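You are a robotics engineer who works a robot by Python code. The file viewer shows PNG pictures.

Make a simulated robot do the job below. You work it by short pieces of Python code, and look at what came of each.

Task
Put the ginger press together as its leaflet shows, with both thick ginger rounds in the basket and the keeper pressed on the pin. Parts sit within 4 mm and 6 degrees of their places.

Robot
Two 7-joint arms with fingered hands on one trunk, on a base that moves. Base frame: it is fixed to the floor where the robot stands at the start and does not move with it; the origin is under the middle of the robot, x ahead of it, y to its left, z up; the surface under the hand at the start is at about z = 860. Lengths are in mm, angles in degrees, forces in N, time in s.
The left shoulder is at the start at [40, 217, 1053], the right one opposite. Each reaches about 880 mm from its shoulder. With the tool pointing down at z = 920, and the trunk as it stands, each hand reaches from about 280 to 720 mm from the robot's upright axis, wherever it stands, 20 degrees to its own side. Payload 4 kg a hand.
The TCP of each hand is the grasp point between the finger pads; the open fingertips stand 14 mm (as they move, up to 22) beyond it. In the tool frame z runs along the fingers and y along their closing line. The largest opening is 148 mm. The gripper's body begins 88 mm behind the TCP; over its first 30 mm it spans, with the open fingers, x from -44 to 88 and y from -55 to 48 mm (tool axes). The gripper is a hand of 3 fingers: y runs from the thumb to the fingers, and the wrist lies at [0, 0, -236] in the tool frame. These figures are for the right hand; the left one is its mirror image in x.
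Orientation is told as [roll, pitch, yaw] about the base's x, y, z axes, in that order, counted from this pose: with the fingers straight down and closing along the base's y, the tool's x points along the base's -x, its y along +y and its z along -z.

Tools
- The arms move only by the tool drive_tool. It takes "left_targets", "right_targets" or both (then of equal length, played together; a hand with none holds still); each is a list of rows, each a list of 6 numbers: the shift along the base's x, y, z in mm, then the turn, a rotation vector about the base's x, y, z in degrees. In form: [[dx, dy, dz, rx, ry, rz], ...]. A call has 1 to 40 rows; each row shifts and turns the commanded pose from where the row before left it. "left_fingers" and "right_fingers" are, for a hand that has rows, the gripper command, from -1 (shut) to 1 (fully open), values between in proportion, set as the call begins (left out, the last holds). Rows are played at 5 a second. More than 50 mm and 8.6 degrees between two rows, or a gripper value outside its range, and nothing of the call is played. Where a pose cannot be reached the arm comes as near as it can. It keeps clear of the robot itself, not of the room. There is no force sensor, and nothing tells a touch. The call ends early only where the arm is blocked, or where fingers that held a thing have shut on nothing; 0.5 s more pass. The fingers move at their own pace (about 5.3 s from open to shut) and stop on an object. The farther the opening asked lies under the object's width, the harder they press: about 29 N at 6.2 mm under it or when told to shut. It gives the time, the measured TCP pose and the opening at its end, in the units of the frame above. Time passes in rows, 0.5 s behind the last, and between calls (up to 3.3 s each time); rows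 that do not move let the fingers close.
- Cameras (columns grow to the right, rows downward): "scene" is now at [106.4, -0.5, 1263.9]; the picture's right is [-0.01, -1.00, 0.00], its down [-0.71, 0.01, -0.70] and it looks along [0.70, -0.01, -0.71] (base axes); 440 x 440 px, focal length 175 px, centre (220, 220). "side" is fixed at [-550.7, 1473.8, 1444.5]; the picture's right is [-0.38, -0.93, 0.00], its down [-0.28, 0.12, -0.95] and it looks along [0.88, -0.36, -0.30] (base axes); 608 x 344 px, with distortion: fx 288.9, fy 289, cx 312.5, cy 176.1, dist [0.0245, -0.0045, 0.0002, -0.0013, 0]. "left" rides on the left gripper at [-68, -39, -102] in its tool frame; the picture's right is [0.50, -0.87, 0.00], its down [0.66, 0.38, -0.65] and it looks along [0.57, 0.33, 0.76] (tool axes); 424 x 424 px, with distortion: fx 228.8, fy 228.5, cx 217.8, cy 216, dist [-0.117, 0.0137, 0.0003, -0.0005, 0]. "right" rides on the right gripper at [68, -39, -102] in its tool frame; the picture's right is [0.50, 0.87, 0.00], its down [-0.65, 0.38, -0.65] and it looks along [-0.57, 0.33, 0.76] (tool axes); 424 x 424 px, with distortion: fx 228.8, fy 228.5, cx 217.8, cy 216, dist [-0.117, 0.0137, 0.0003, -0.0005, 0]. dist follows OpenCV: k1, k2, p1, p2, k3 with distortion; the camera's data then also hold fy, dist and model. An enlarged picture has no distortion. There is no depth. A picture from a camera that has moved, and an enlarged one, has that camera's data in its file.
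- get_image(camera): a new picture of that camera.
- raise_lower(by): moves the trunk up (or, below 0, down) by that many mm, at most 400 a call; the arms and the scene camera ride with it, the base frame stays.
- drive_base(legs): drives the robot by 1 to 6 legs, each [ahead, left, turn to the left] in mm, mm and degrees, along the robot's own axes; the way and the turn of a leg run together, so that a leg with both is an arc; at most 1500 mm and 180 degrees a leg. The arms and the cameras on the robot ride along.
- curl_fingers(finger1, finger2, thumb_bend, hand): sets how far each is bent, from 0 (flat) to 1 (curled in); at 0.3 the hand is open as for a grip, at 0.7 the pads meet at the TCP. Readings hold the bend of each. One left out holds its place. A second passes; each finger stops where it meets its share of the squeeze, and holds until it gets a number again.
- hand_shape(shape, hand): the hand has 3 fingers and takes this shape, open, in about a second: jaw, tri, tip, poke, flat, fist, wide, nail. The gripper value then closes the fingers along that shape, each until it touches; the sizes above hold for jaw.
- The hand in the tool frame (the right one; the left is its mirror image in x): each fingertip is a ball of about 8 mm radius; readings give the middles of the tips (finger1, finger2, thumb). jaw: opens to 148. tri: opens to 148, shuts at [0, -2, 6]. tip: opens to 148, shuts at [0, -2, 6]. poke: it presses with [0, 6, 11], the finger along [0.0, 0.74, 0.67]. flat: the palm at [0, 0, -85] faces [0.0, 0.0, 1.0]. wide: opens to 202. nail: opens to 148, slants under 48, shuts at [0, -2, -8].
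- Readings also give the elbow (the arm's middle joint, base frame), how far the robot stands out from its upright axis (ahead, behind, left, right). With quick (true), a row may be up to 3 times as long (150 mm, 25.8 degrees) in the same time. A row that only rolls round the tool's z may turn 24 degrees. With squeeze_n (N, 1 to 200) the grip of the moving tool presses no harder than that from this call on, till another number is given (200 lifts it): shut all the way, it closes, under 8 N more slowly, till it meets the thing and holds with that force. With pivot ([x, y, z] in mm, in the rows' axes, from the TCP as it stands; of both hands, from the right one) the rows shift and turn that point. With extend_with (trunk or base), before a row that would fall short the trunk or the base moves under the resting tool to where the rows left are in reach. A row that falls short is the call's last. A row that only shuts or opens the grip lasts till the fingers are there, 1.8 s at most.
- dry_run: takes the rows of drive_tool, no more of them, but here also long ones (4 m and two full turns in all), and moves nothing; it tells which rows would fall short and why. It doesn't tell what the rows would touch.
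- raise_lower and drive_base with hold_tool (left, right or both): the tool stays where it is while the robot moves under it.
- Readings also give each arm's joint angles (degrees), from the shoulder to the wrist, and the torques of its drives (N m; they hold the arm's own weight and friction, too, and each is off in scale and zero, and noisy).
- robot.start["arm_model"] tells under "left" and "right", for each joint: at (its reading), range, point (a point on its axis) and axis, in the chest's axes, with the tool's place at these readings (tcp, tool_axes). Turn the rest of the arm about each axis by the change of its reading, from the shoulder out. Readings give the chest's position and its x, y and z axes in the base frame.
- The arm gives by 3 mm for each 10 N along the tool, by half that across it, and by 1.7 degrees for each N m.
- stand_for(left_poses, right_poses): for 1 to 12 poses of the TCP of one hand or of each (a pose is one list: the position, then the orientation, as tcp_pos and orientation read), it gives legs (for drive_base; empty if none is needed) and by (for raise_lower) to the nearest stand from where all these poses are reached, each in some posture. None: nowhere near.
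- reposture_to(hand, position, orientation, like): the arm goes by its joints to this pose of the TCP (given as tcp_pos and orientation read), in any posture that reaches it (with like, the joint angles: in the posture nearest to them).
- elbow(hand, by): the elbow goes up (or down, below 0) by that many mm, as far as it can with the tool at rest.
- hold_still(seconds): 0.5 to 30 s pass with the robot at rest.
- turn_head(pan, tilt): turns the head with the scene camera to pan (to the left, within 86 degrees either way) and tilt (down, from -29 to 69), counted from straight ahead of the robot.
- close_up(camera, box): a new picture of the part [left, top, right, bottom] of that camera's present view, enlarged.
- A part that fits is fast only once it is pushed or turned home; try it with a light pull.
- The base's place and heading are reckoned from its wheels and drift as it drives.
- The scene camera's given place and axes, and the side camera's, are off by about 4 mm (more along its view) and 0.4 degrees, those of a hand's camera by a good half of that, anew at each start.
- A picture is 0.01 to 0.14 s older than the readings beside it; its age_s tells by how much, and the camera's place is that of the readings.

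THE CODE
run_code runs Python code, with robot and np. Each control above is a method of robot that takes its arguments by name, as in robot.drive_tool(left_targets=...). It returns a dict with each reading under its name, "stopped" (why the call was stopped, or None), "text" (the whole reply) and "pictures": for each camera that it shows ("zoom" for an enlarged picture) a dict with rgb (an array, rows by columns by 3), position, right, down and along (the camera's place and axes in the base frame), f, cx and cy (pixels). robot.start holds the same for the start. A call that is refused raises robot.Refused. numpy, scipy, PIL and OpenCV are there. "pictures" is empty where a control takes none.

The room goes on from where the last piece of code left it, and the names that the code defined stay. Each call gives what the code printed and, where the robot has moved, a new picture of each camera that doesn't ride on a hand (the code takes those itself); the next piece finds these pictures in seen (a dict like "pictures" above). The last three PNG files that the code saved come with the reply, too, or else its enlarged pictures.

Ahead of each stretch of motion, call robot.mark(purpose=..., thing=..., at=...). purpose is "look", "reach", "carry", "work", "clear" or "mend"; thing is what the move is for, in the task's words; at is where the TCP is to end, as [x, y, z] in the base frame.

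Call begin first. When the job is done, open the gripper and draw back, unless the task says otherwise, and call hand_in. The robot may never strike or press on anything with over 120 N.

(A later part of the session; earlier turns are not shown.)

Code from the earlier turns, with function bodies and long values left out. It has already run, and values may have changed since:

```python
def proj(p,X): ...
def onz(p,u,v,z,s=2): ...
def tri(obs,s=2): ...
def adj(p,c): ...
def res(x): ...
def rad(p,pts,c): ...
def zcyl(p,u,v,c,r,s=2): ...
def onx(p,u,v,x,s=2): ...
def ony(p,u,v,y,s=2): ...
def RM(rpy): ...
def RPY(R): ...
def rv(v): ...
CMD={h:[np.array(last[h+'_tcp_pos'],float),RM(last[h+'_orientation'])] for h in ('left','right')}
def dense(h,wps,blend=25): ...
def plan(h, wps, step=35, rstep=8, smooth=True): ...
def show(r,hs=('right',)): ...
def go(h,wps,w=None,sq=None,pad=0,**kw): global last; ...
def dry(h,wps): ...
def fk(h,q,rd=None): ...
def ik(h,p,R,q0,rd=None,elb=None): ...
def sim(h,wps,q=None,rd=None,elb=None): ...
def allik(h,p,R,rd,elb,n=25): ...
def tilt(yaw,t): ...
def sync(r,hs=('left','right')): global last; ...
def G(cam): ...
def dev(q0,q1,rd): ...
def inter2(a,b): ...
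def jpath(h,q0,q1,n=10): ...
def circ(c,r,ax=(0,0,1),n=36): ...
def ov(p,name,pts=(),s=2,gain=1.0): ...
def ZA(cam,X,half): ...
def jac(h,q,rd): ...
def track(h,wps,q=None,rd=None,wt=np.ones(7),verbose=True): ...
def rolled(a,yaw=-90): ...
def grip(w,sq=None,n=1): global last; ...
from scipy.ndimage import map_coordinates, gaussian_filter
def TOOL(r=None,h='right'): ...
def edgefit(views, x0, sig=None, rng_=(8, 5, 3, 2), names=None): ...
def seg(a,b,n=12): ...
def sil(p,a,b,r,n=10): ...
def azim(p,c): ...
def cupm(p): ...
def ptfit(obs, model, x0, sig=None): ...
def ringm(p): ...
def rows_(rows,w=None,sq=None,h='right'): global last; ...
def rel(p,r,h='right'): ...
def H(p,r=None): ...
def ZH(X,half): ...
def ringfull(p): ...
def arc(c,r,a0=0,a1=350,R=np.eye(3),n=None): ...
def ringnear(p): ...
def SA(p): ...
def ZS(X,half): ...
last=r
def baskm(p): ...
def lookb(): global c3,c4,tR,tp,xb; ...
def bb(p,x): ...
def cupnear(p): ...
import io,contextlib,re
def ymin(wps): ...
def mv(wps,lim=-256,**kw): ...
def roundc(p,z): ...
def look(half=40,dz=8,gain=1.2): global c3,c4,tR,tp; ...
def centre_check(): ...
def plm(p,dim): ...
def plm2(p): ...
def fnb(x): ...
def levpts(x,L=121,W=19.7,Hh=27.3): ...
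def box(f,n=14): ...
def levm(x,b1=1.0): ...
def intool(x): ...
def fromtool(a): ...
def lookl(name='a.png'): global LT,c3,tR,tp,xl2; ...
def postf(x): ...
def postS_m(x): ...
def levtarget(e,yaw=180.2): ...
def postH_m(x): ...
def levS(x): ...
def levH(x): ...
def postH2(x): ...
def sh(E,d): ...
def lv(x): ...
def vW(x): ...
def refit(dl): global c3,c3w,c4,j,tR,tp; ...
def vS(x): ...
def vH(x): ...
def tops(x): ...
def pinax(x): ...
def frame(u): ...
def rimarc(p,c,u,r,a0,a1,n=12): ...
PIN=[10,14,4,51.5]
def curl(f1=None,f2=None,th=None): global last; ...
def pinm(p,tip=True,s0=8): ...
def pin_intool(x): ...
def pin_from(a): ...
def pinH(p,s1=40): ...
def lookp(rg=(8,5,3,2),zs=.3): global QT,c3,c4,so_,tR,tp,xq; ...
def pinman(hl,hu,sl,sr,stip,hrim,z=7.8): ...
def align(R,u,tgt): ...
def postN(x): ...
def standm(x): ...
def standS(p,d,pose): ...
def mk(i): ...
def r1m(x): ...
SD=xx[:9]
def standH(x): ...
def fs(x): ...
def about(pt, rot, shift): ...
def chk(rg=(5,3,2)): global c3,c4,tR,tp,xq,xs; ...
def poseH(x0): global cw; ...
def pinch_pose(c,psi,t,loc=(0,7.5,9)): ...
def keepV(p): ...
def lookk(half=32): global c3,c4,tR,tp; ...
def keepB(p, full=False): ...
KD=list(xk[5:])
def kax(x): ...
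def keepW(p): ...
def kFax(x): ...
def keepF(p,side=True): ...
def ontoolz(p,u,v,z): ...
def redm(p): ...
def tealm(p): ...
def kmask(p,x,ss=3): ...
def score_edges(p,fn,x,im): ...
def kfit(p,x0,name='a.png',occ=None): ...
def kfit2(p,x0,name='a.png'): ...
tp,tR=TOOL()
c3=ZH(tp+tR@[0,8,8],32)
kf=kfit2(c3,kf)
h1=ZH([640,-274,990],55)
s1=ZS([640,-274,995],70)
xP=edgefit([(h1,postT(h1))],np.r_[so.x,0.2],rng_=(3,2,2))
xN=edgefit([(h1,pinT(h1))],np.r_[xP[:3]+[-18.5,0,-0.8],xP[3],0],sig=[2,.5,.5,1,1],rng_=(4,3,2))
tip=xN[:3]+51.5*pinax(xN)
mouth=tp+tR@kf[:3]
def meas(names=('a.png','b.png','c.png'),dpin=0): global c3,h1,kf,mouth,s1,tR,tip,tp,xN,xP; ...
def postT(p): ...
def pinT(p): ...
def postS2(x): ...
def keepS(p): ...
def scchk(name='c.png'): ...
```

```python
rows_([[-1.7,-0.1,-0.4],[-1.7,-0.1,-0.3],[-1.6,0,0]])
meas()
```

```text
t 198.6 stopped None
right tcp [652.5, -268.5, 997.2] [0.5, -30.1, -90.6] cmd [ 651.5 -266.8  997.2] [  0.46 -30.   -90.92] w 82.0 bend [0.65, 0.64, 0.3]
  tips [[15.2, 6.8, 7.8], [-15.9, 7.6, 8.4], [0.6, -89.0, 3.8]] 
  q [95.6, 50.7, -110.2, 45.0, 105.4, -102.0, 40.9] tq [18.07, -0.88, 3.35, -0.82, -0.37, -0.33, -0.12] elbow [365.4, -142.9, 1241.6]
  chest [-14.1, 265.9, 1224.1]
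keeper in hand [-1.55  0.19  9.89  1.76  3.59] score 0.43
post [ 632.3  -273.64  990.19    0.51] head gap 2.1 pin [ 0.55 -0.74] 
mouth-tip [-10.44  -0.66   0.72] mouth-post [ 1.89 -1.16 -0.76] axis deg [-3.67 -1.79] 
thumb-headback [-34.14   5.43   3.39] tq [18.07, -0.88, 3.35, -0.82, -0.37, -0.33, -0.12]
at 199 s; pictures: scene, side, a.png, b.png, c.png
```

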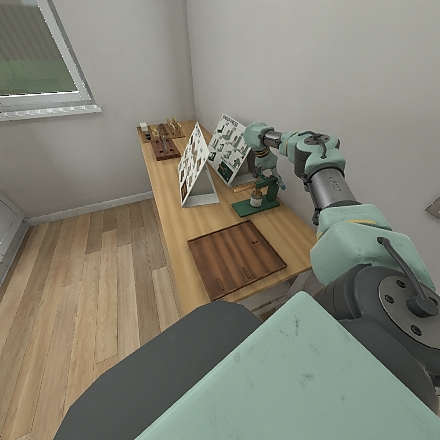

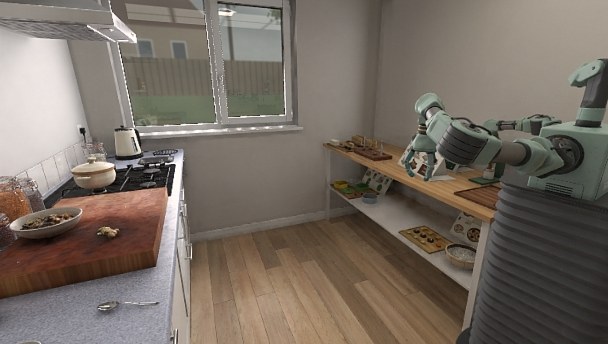

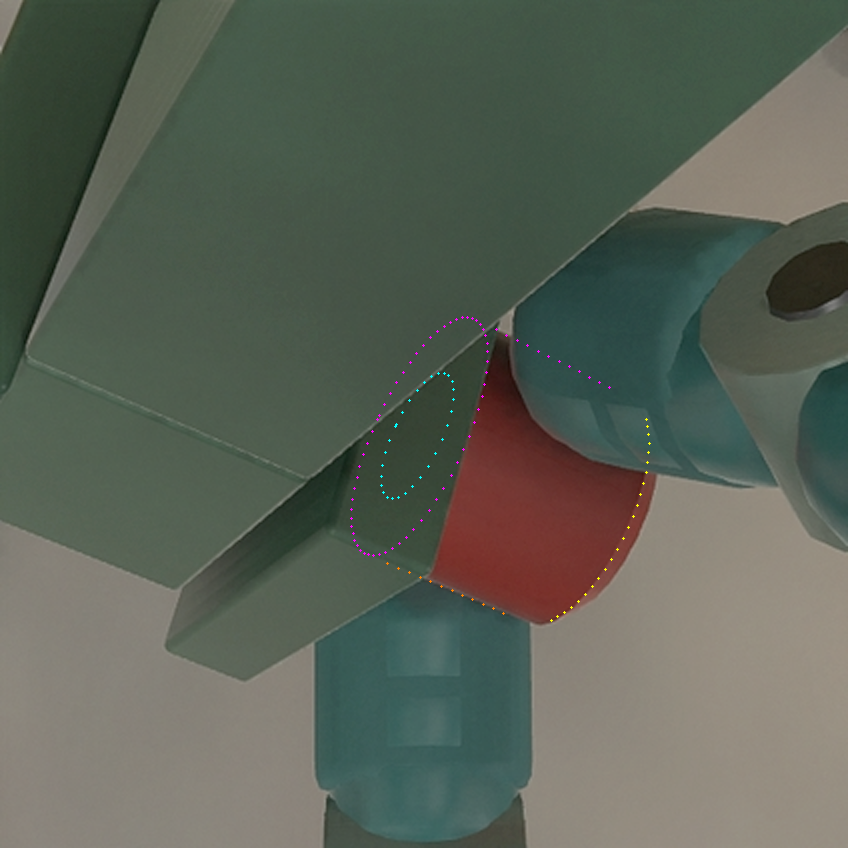

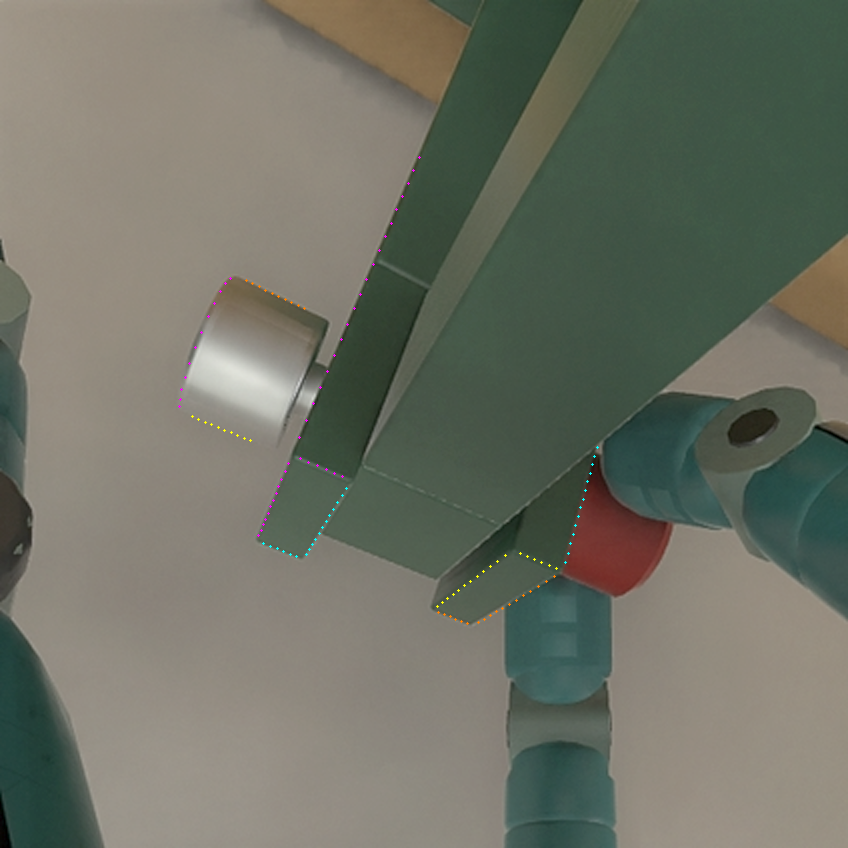

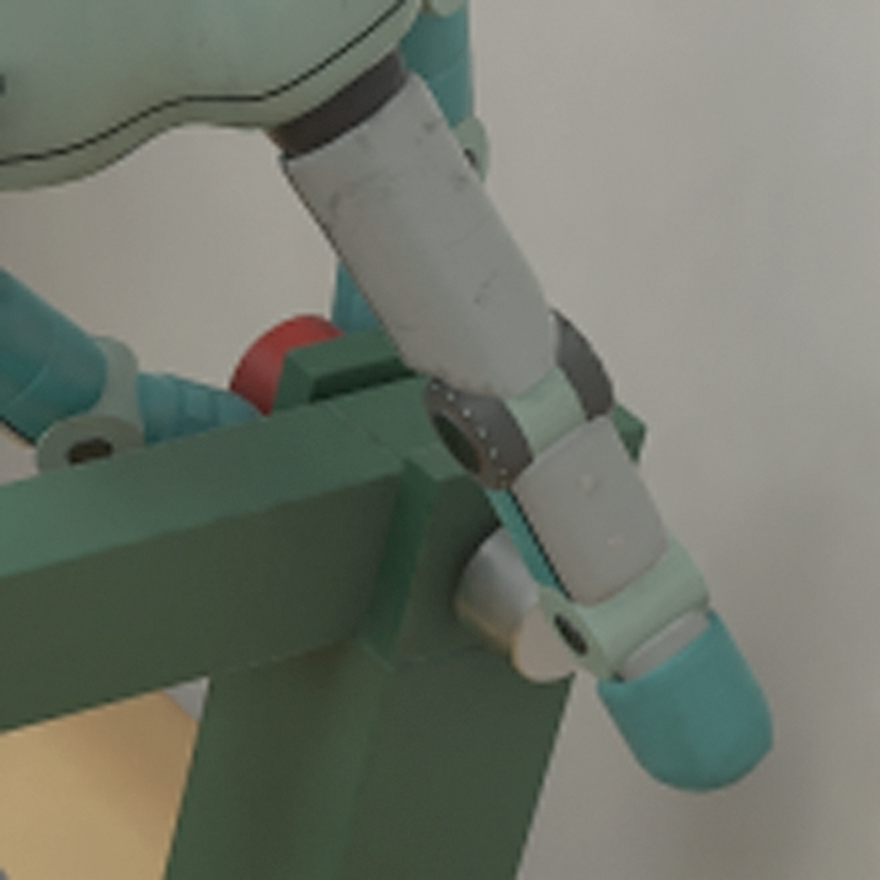

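```python
kf=np.array([-1.2,-0.05,9.3,-1.9,0.]); 
def keepK(p):   # back part only; x: back centre (world), axis fixed to pin's
    def fn(x):
        r,r2,ch,h=KD; u=np.array([1,0.005,0.]); c=np.array(x[:3])
        return [rimarc(p,c-ch*u,u,r,-80,80,40),rimarc(p,c,u,r2,-60,60,24)]+sil(p,c-(h-7)*u,c-(ch+.5)*u,r,12)
    return fn
xK=tp+tR@(kf[:3]+KD[3]*kFax(kf))
def meas2(dpin=0,dk=0):
    global tp,tR,c3,h1,xP,xN,s1,xK
    tp,tR=TOOL(); h1=ZH([630,-274,990],62); c3=ZH([655,-274,990],30)
    with contextlib.redirect_stdout(io.StringIO()):
        x0=xP.copy(); xP=edgefit([(h1,postT(h1))],x0,sig=[2,2,2,.3],rng_=(8,5,3,2,2)); d=xP[:3]-x0[:3]
        xN=edgefit([(h1,pinT(h1))],np.r_[xP[:3]+[xN[0]-x0[0]+dpin,0,-0.6],xP[3],0],sig=[3,.3,.3,1,1],rng_=(6,4,3,2))
        xK=edgefit([(c3,keepK(c3))],xP[:3]+[xK[0]-x0[0]+dk,0.1,-0.5],sig=[3,.3,.3],rng_=(5,3,2,2))
    ov(h1,'b.png',postT(h1)(xP)+pinT(h1)(xN),gain=1.3); ov(c3,'a.png',keepK(c3)(xK),gain=1.3)
    g1=xP[0]-18.52-xN[0]; g2=xK[0]-KD[3]-xP[0]-18.52; th=tp+tR@last['right_fingertips'][2]
    print('post',xP,'head gap %.2f keeper gap %.2f play %.2f'%(g1,g2,g1+g2),'keeper yz',(xK-xP[:3])[1:],'\nthumb-headback',th-(xN[:3]-14*pinax(xN)),'tq',last['right_joint torques'])
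    s1=ZS([635,-274,995],60); ov(s1,'c.png',gain=1.3)
meas2()
rows_([[0.7,0,0]],sq=29)
curl(0.68,0.68,0.47)
meas2(0.7,0.7)
```

```text
post [ 632.31 -273.61  990.2     0.52] head gap 2.01 keeper gap 1.63 play 3.65 keeper yz [-0.18 -0.42] 
thumb-headback [-34.26   4.94   3.04] tq [18.07, -0.88, 3.35, -0.82, -0.37, -0.33, -0.12]
t 199.1 stopped None
right tcp [652.5, -267.5, 997.0] [0.4, -30.0, -90.6] cmd [ 652.2 -266.8  997.2] [  0.46 -30.   -90.92] w 78.8 bend [0.65, 0.64, 0.31]
  tips [[15.2, 6.8, 7.8], [-15.9, 7.6, 8.4], [0.1, -85.8, 5.2]] 
  q [95.4, 50.4, -110.1, 44.4, 105.4, -101.9, 40.6] tq [17.29, -1.69, 3.73, -1.34, -0.43, -0.14, -0.21] elbow [372.0, -142.0, 1239.3]
  chest [-14.0, 265.9, 1224.1]
t 200.4 None bend [0.64, 0.64, 0.45] tips [[15.7, 6.8, 6.8], [-13.9, 8.9, 7.4], [-0.3, -56.4, 4.9]] w 50.4
post [ 631.12 -273.14  990.49    0.6 ] head gap 0.21 keeper gap 2.79 play 3.00 keeper yz [ 0.11 -0.79] 
thumb-headback [-5.78  0.84  1.67] tq [20.09, -3.52, 4.67, -0.77, -0.96, 0.76, -0.25]
at 200 s; pictures: scene, side, b.png, a.png, c.png
```

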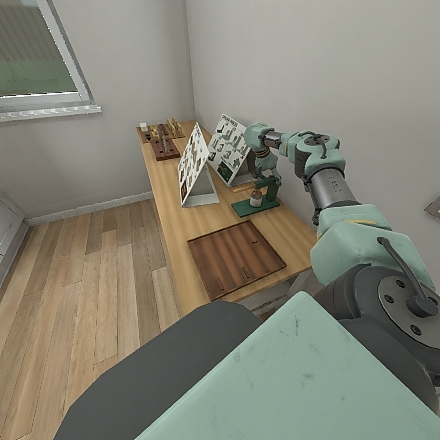

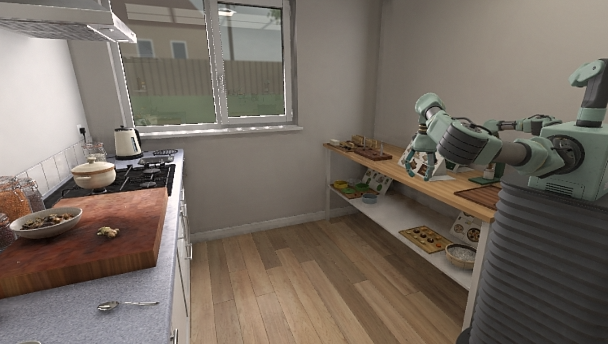

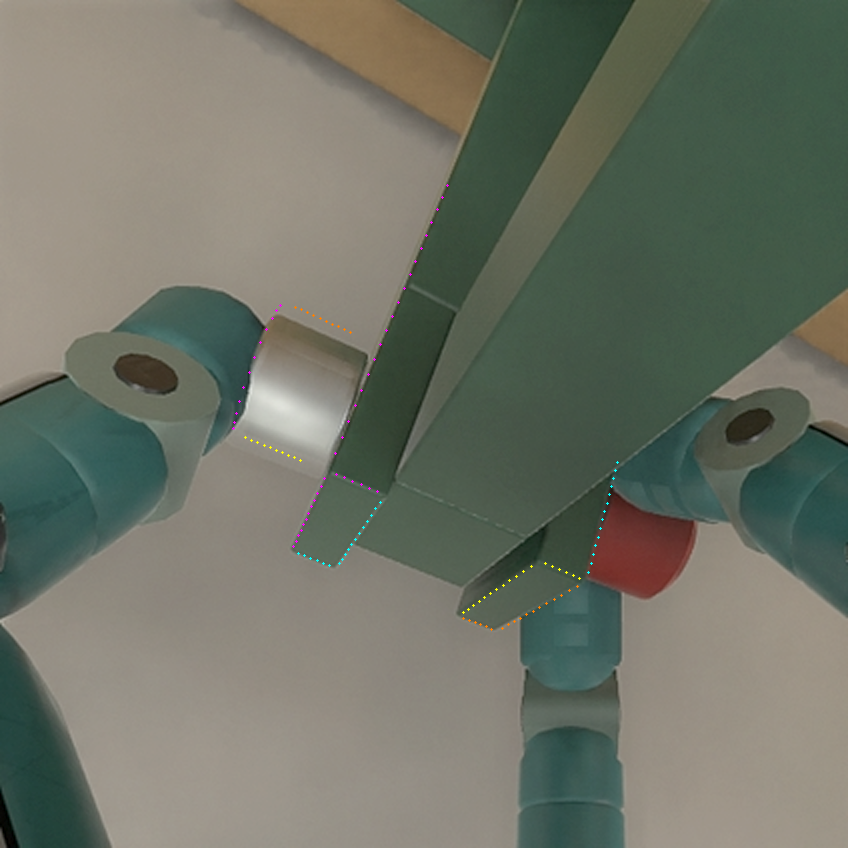

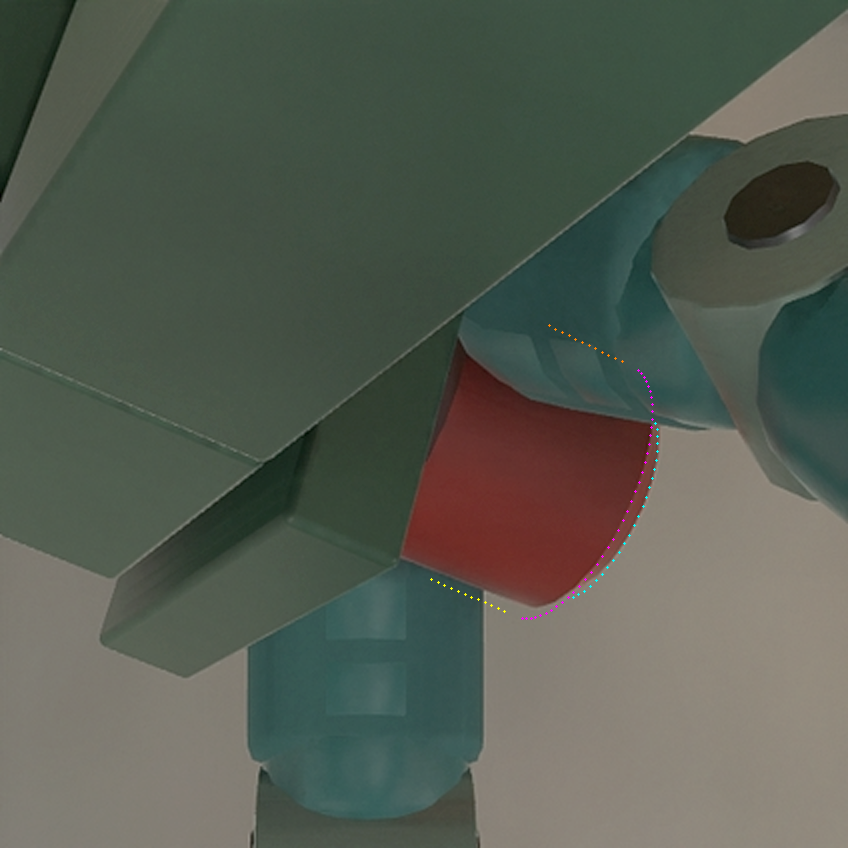

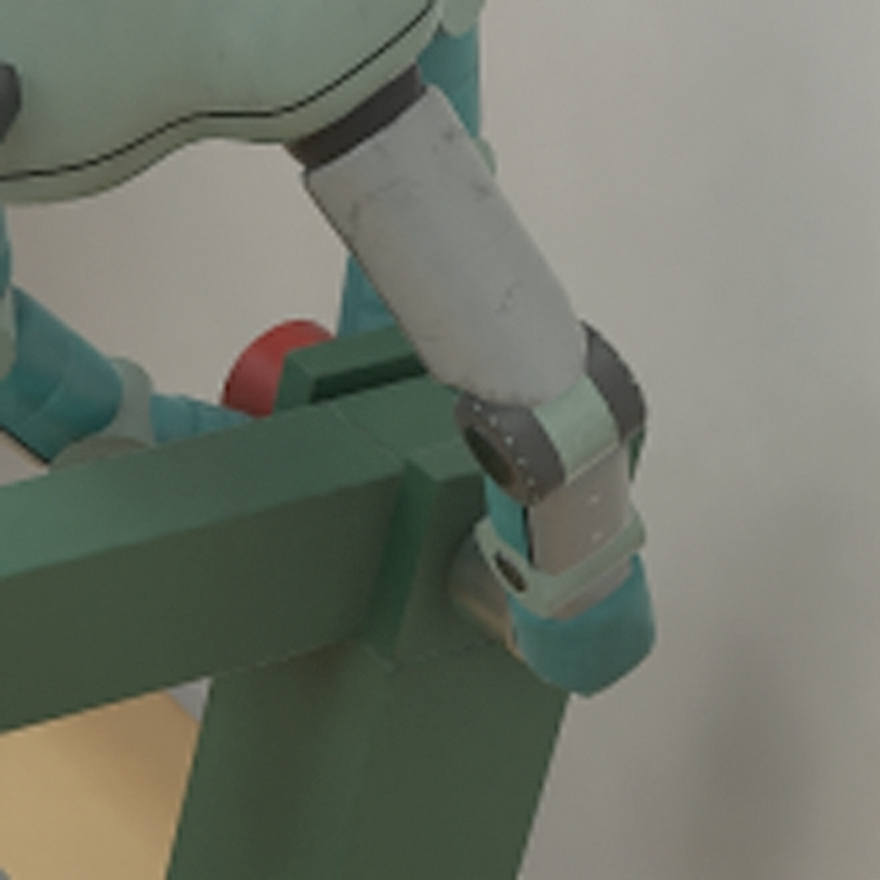

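```python
robot.mark(purpose='work',thing='keeper',at=[671,-268,996])
curl(0.605,0.605,0.3)
meas2()
d=tR@[-1.0,0,1.5]; print(d, tp)
```

```text
t 201.8 None bend [0.6, 0.6, 0.33] tips [[23.3, 11.7, 6.0], [-22.1, 12.8, 6.5], [0.1, -79.9, 5.5]] w 80.8
post [ 631.4  -273.41  991.1     0.55] head gap -0.04 keeper gap 4.58 play 4.54 keeper yz [-1.75 -1.78] 
thumb-headback [-26.49   3.36   1.8 ] tq [17.93, -1.07, 3.41, -1.31, -0.4, -0.19, -0.19]
[-0.   -1.62 -0.8 ] [ 652.3 -268.5  997.9]
at 202 s; pictures: scene, side, b.png, a.png, c.png
```

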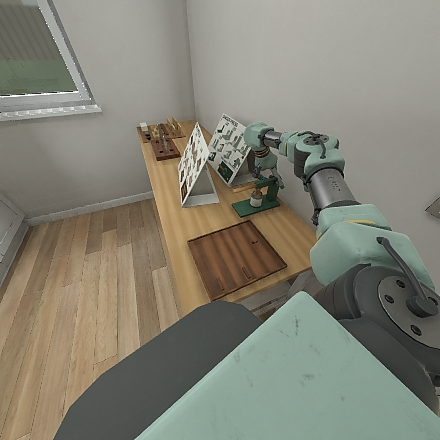

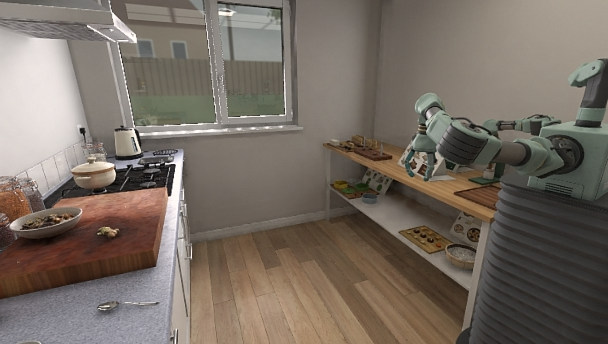

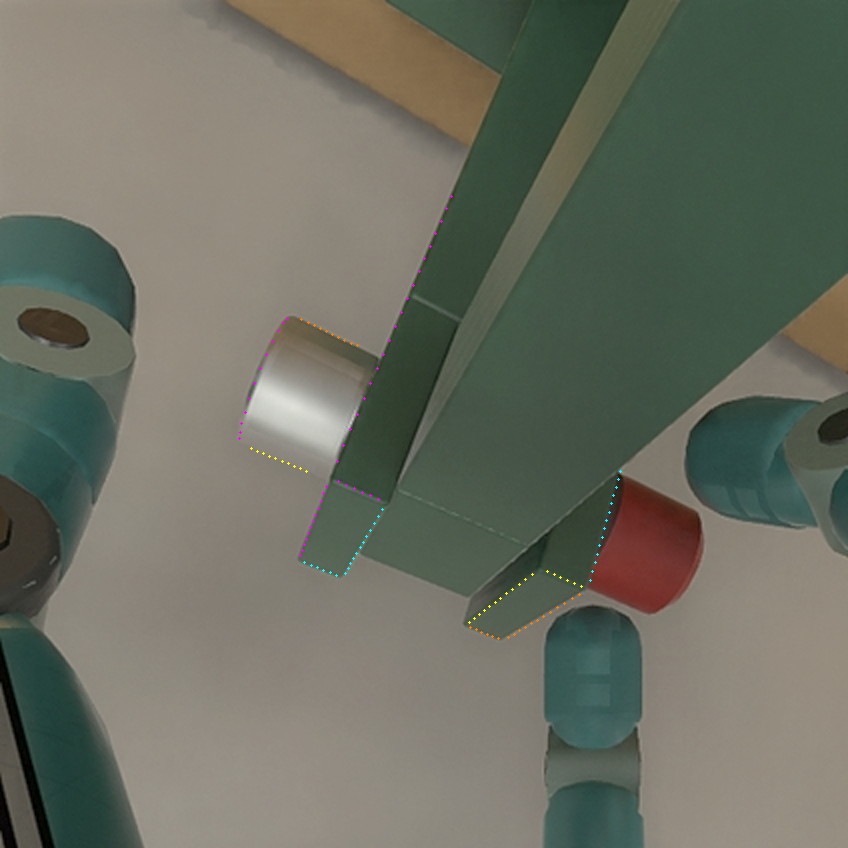

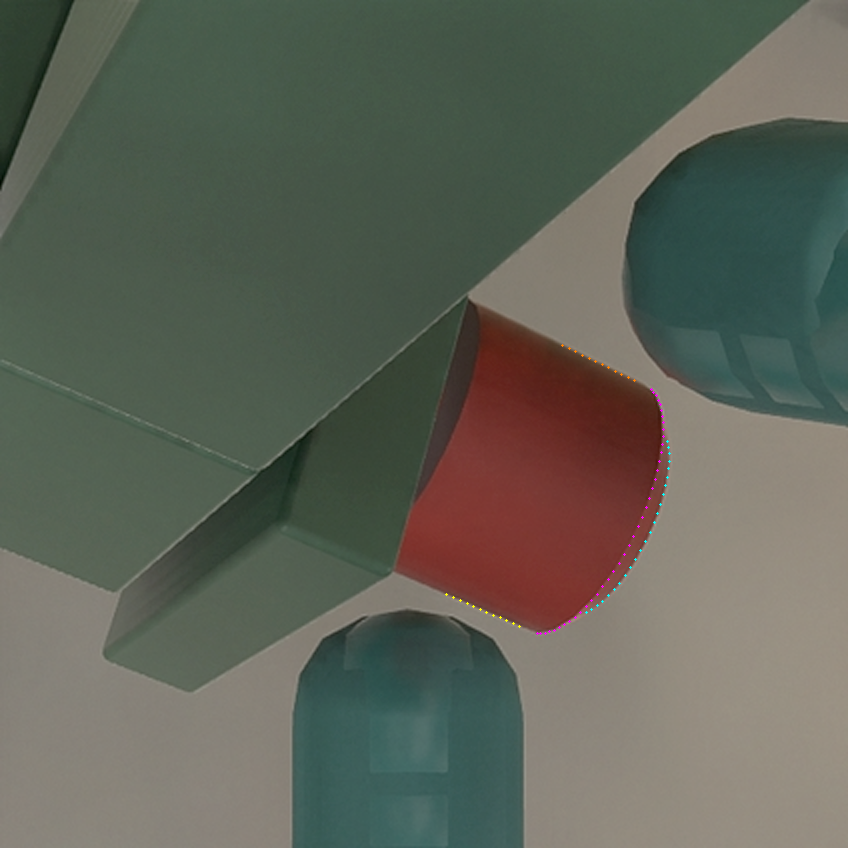

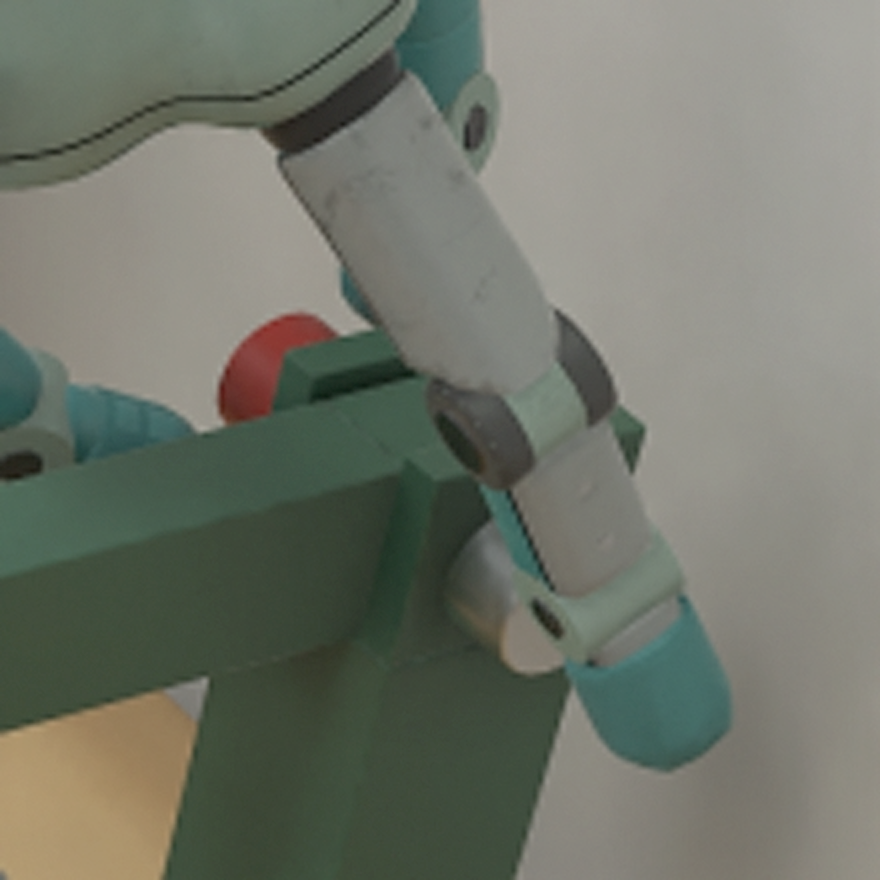

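```python
Rq=rv([-30,0,0])@tilt(-89.8,0)
mv([(CMD['right'][0]+[22.3,-1.4,-0.8],Rq)],step=5)
curl(0.70,0.70)
meas2()
```

```text
t 203.7 stopped None
right tcp [674.4, -269.7, 995.7] [0.1, -30.0, -89.7] cmd [ 674.5 -268.2  996.4] [ -0.12 -30.   -89.77] w 89.2 bend [0.6, 0.6, 0.3]
  tips [[22.5, 13.0, 5.8], [-22.7, 13.0, 6.9], [0.8, -88.7, 4.4]] 
  q [91.4, 41.9, -107.3, 24.5, 105.2, -98.0, 27.3] tq [19.09, -0.31, 1.91, -1.01, -0.41, 0.01, -0.1] elbow [399.5, -93.9, 1223.8]
  chest [-13.6, 265.8, 1223.8]
  meas-cmd [-0.1 -1.5 -0.7] pred min y -121.0 pred q [  91.   40. -108.   21.  106.  -98.   26.]
t 205.3 None bend [0.7, 0.7, 0.3] tips [[8.0, 3.6, 5.8], [-6.6, 3.9, 5.6], [0.8, -88.7, 4.4]] w 78.4
post [ 630.45 -273.14  990.68   -0.02] head gap 0.11 keeper gap 5.63 play 5.74 keeper yz [-2.02 -1.91] 
thumb-headback [-12.21   1.83   1.1 ] tq [19.79, 0.08, 1.75, -0.85, -0.41, 0.0, -0.11]
at 205 s; pictures: scene, side, b.png, a.png, c.png
```

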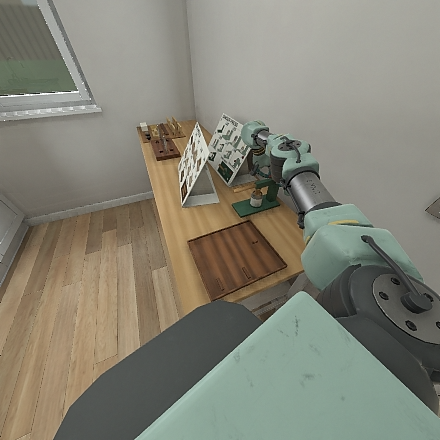

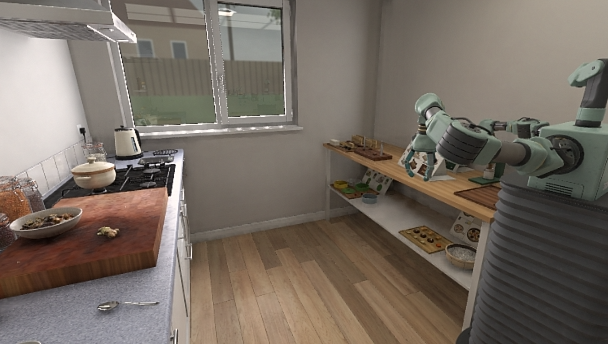

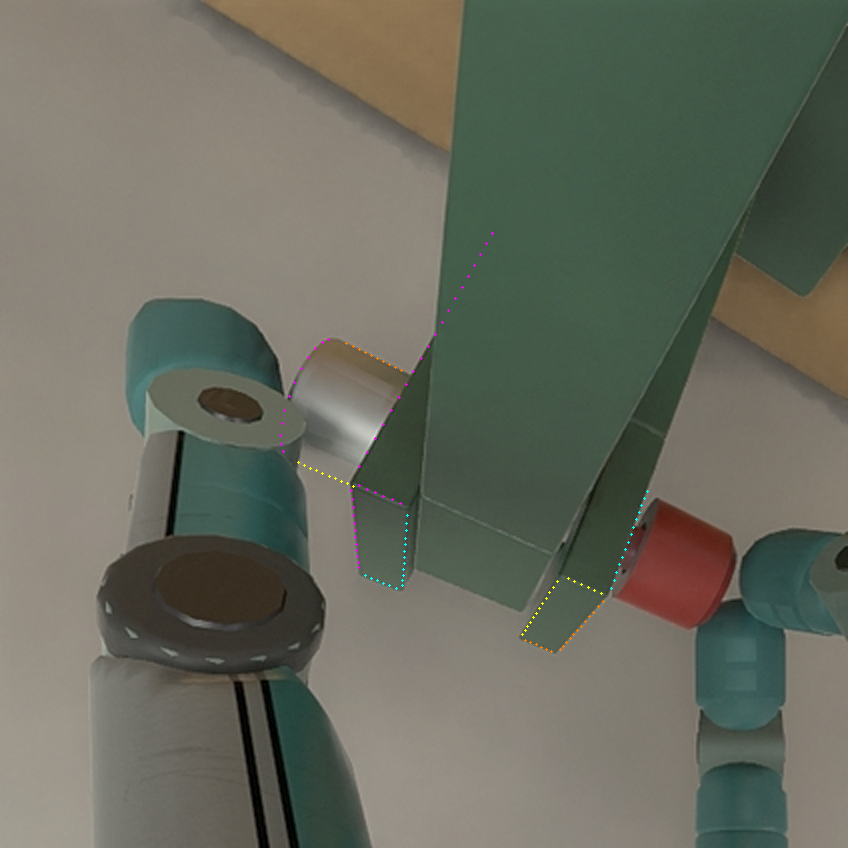

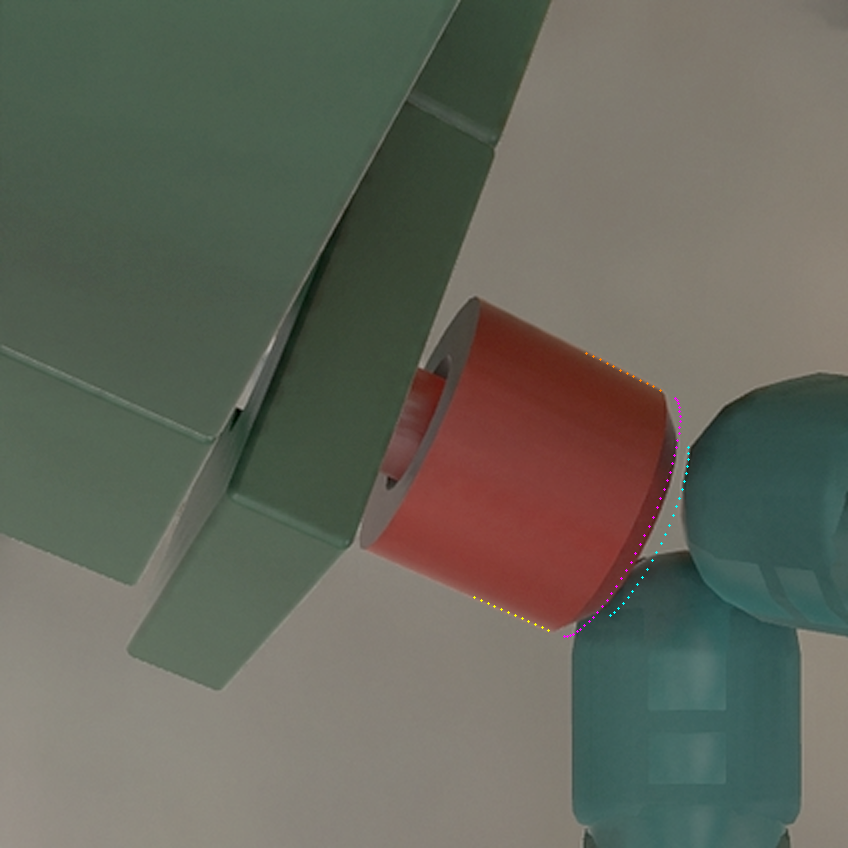

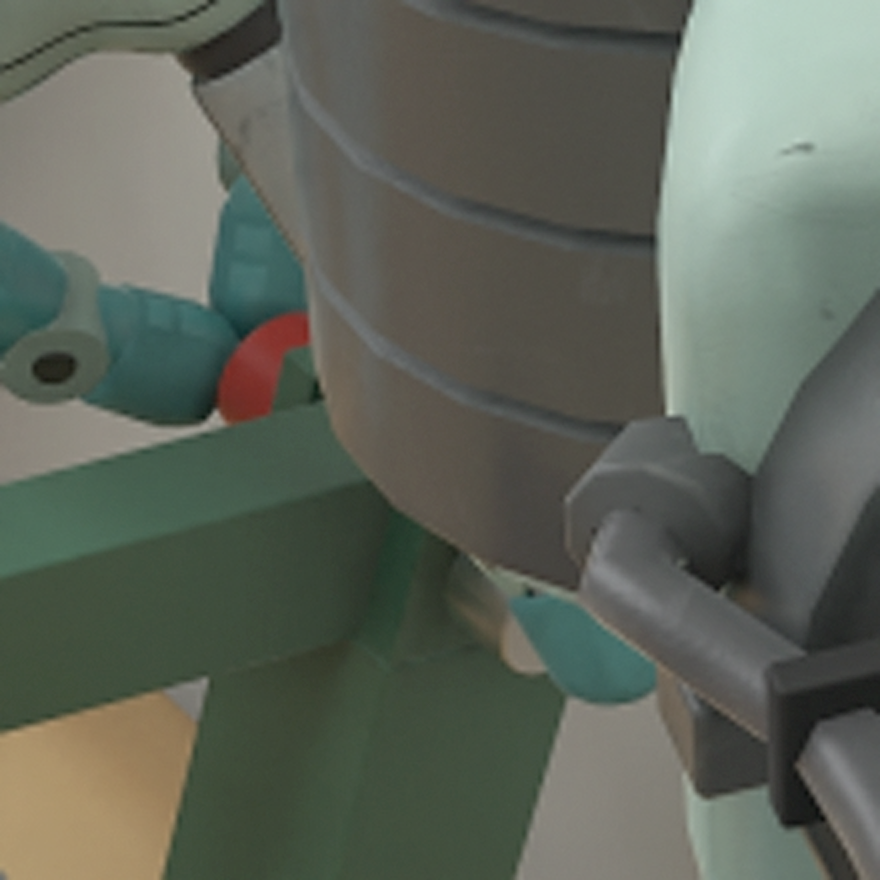

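```python
def keepG(p):  # world: mouth centre, heading, elev of direction mouth->back
    def fn(x):
        r,r2,ch,h=KD; c=np.array(x[:3]); u=kax(x)
        return [rimarc(p,c,u,r,-85,85,40),rimarc(p,c+(h-ch)*u,u,r,-75,75,30)]+sil(p,c+3*u,c+(h-ch-1)*u,r,12)
    return fn
def kg(g0,name='a.png'):
    global xG
    im=gaussian_filter(np.sqrt(c3['rgb'].astype(float)),(0.8,0.8,0)); best=None
    for dg in (-2,-1,0,1,2):
      for dz in (-1.3,-.5,.3):
        with contextlib.redirect_stdout(io.StringIO()): y=edgefit([(c3,keepG(c3))],np.r_[xP[:3]+[18.52+g0+dg,-0.3,dz],0.3,0],sig=[3,1,1,5,5],rng_=(5,3,2,2))
        sc=score_edges(c3,keepG(c3),y,im)
        if best is None or sc>best[0]: best=(sc,y)
    xG=best[1]; ov(c3,name,keepG(c3)(xG)+postT(c3)(xP),gain=1.3)
    b=xG[:3]+KD[3]*kax(xG)
    print('keeper mouth-cheek',xG[:3]-xP[:3]-[18.52,0,0],'ang',xG[3:],'score %.2f'%best[0],'play %.2f'%(xG[0]-xN[0]-37.04),'\nback in tool',tR.T@(b-tp),'head back in tool',tR.T@(xN[:3]-14*pinax(xN)-tp))
kg(4); base_c3=c3; base_h1=h1
```

```text
keeper mouth-cheek [ 4.14 -0.9  -1.24] ang [0.66 0.23] score 0.99 play 4.24 
back in tool [-0.51 -4.39  7.56] head back in tool [ -0.29 -76.51   6.32]
at 205 s; pictures: a.png
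```

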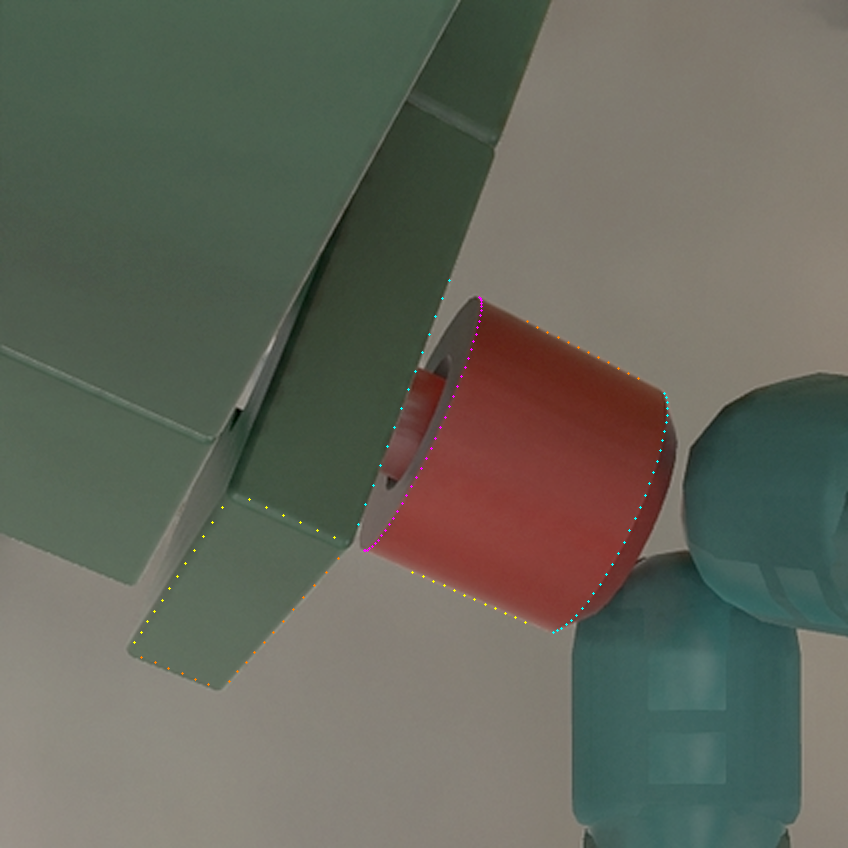

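```python
rows_([[-2.2,-0.3,-0.6],[-2.3,0,0]])
curl(th=0.41)
meas2(-1,-3); kg(1.5)
```

```text
t 206.3 stopped None
right tcp [669.9, -270.1, 995.2] [0.2, -30.0, -89.7] cmd [ 670.  -268.5  995.8] [ -0.12 -30.   -89.77] w 76.4 bend [0.7, 0.7, 0.3]
  tips [[8.0, 3.6, 5.8], [-6.6, 3.9, 5.6], [0.6, -86.9, 4.2]] 
  q [92.3, 44.4, -107.7, 30.3, 105.0, -99.1, 30.9] tq [18.52, -0.45, 2.45, -1.47, -0.36, -0.18, -0.2] elbow [391.5, -111.7, 1229.0]
  chest [-13.9, 265.8, 1223.8]
t 207.5 None bend [0.68, 0.69, 0.42] tips [[7.6, 7.2, 7.1], [-6.2, 7.7, 6.3], [0.4, -73.0, 3.3]] w 66.4
post [ 631.74 -273.02  990.9     0.39] head gap 0.40 keeper gap 3.92 play 4.32 keeper yz [-2.11 -2.07] 
thumb-headback [-6.62  0.31  2.61] tq [21.2, -3.67, 3.55, -0.88, -0.89, 1.6, -0.23]
keeper mouth-cheek [ 2.83 -2.69 -1.84] ang [ 1.07 -2.46] score 0.77 play 3.23 
back in tool [-0.04  4.7   8.09] head back in tool [  1.43 -66.38   5.72]
at 207 s; pictures: scene, side, b.png, c.png, a.png
```

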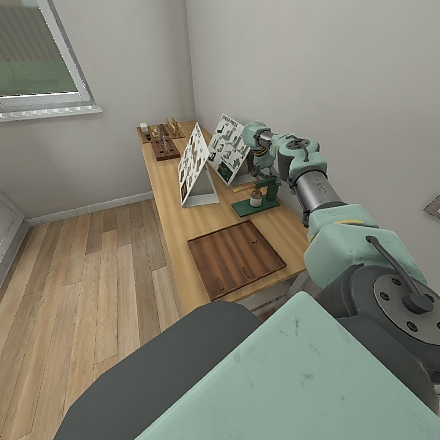

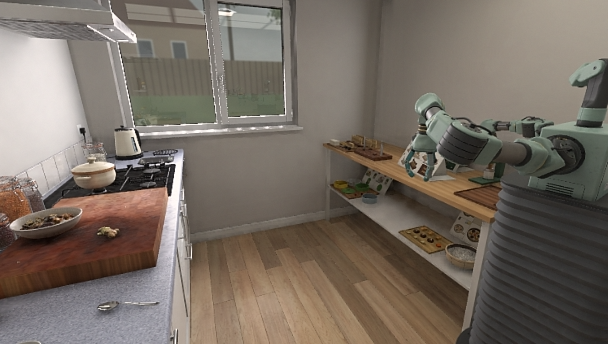

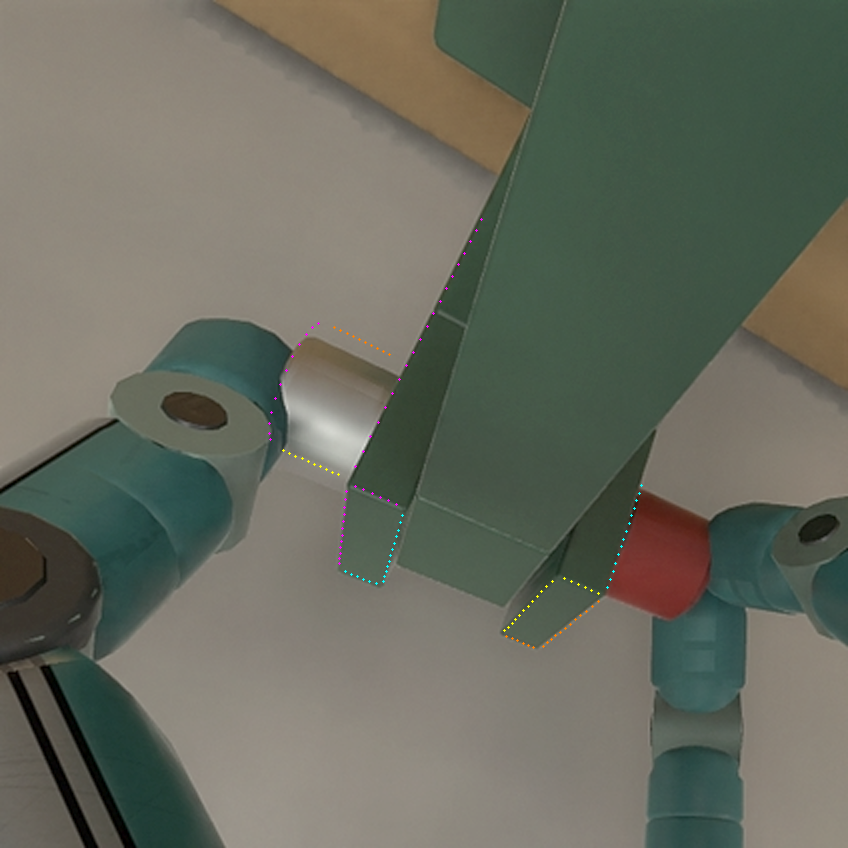

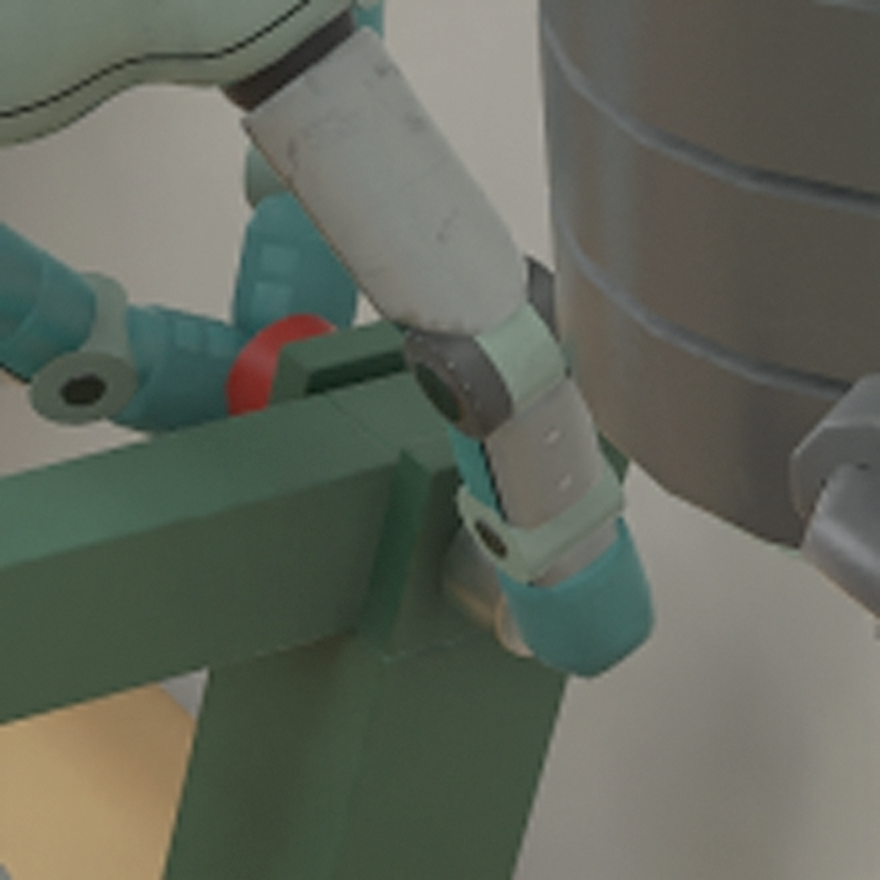

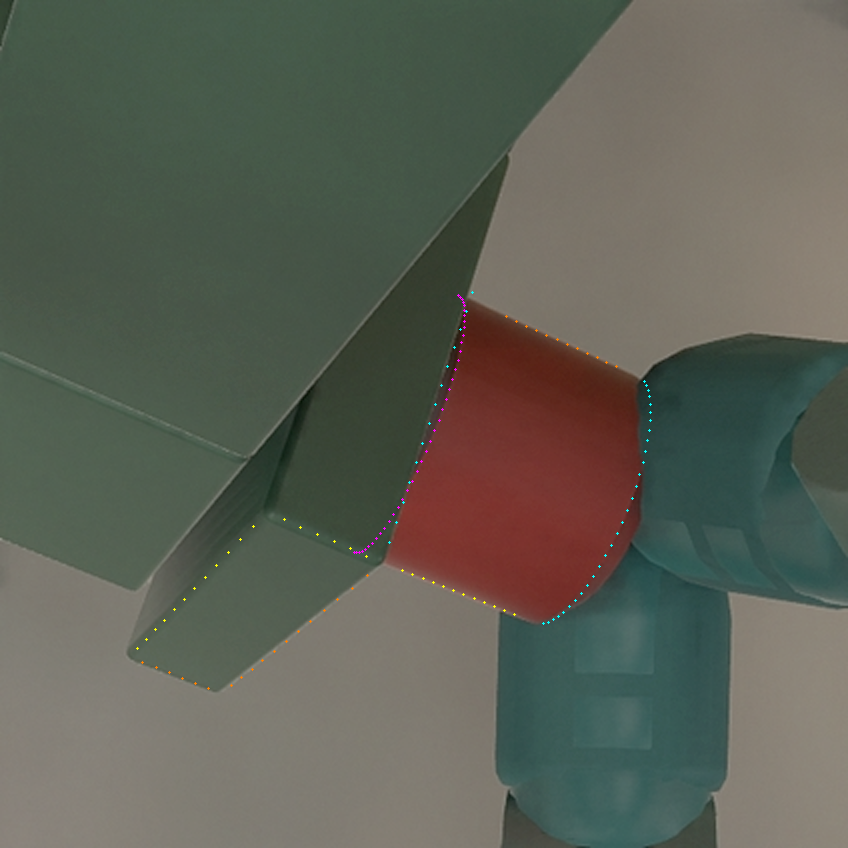

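```python
print(tp)
rows_([[-2,0,0]]*4)
meas2(0,-1); kg(1.5)
```

```text
[ 665.2 -271.3  995.3]
t 208.8 stopped None
right tcp [663.2, -268.1, 997.7] [0.0, -30.1, -89.5] cmd [ 662.  -268.5  995.8] [ -0.12 -30.   -89.77] w 66.7 bend [0.69, 0.67, 0.39]
  tips [[6.9, 7.9, 6.9], [-7.9, 7.9, 7.9], [-0.1, -73.3, 4.8]] 
  q [93.5, 47.5, -108.2, 37.4, 104.7, -100.5, 35.1] tq [16.42, -0.35, 2.66, -0.45, 0.18, -0.05, -0.04] elbow [379.6, -125.6, 1231.7]
  chest [-13.6, 265.8, 1223.4]
post [ 631.01 -272.67  991.94    0.3 ] head gap -0.76 keeper gap 3.65 play 2.89 keeper yz [-1.96 -1.47] 
thumb-headback [-9.33  1.54  1.56] tq [16.42, -0.35, 2.66, -0.45, 0.18, -0.05, -0.04]
keeper mouth-cheek [ 1.85 -2.78 -2.18] ang [-2.38  0.38] score 0.63 play 1.08 
back in tool [-3.07  4.92 10.84] head back in tool [ -0.72 -63.99   6.97]
at 209 s; pictures: scene, side, b.png, c.png, a.png
```

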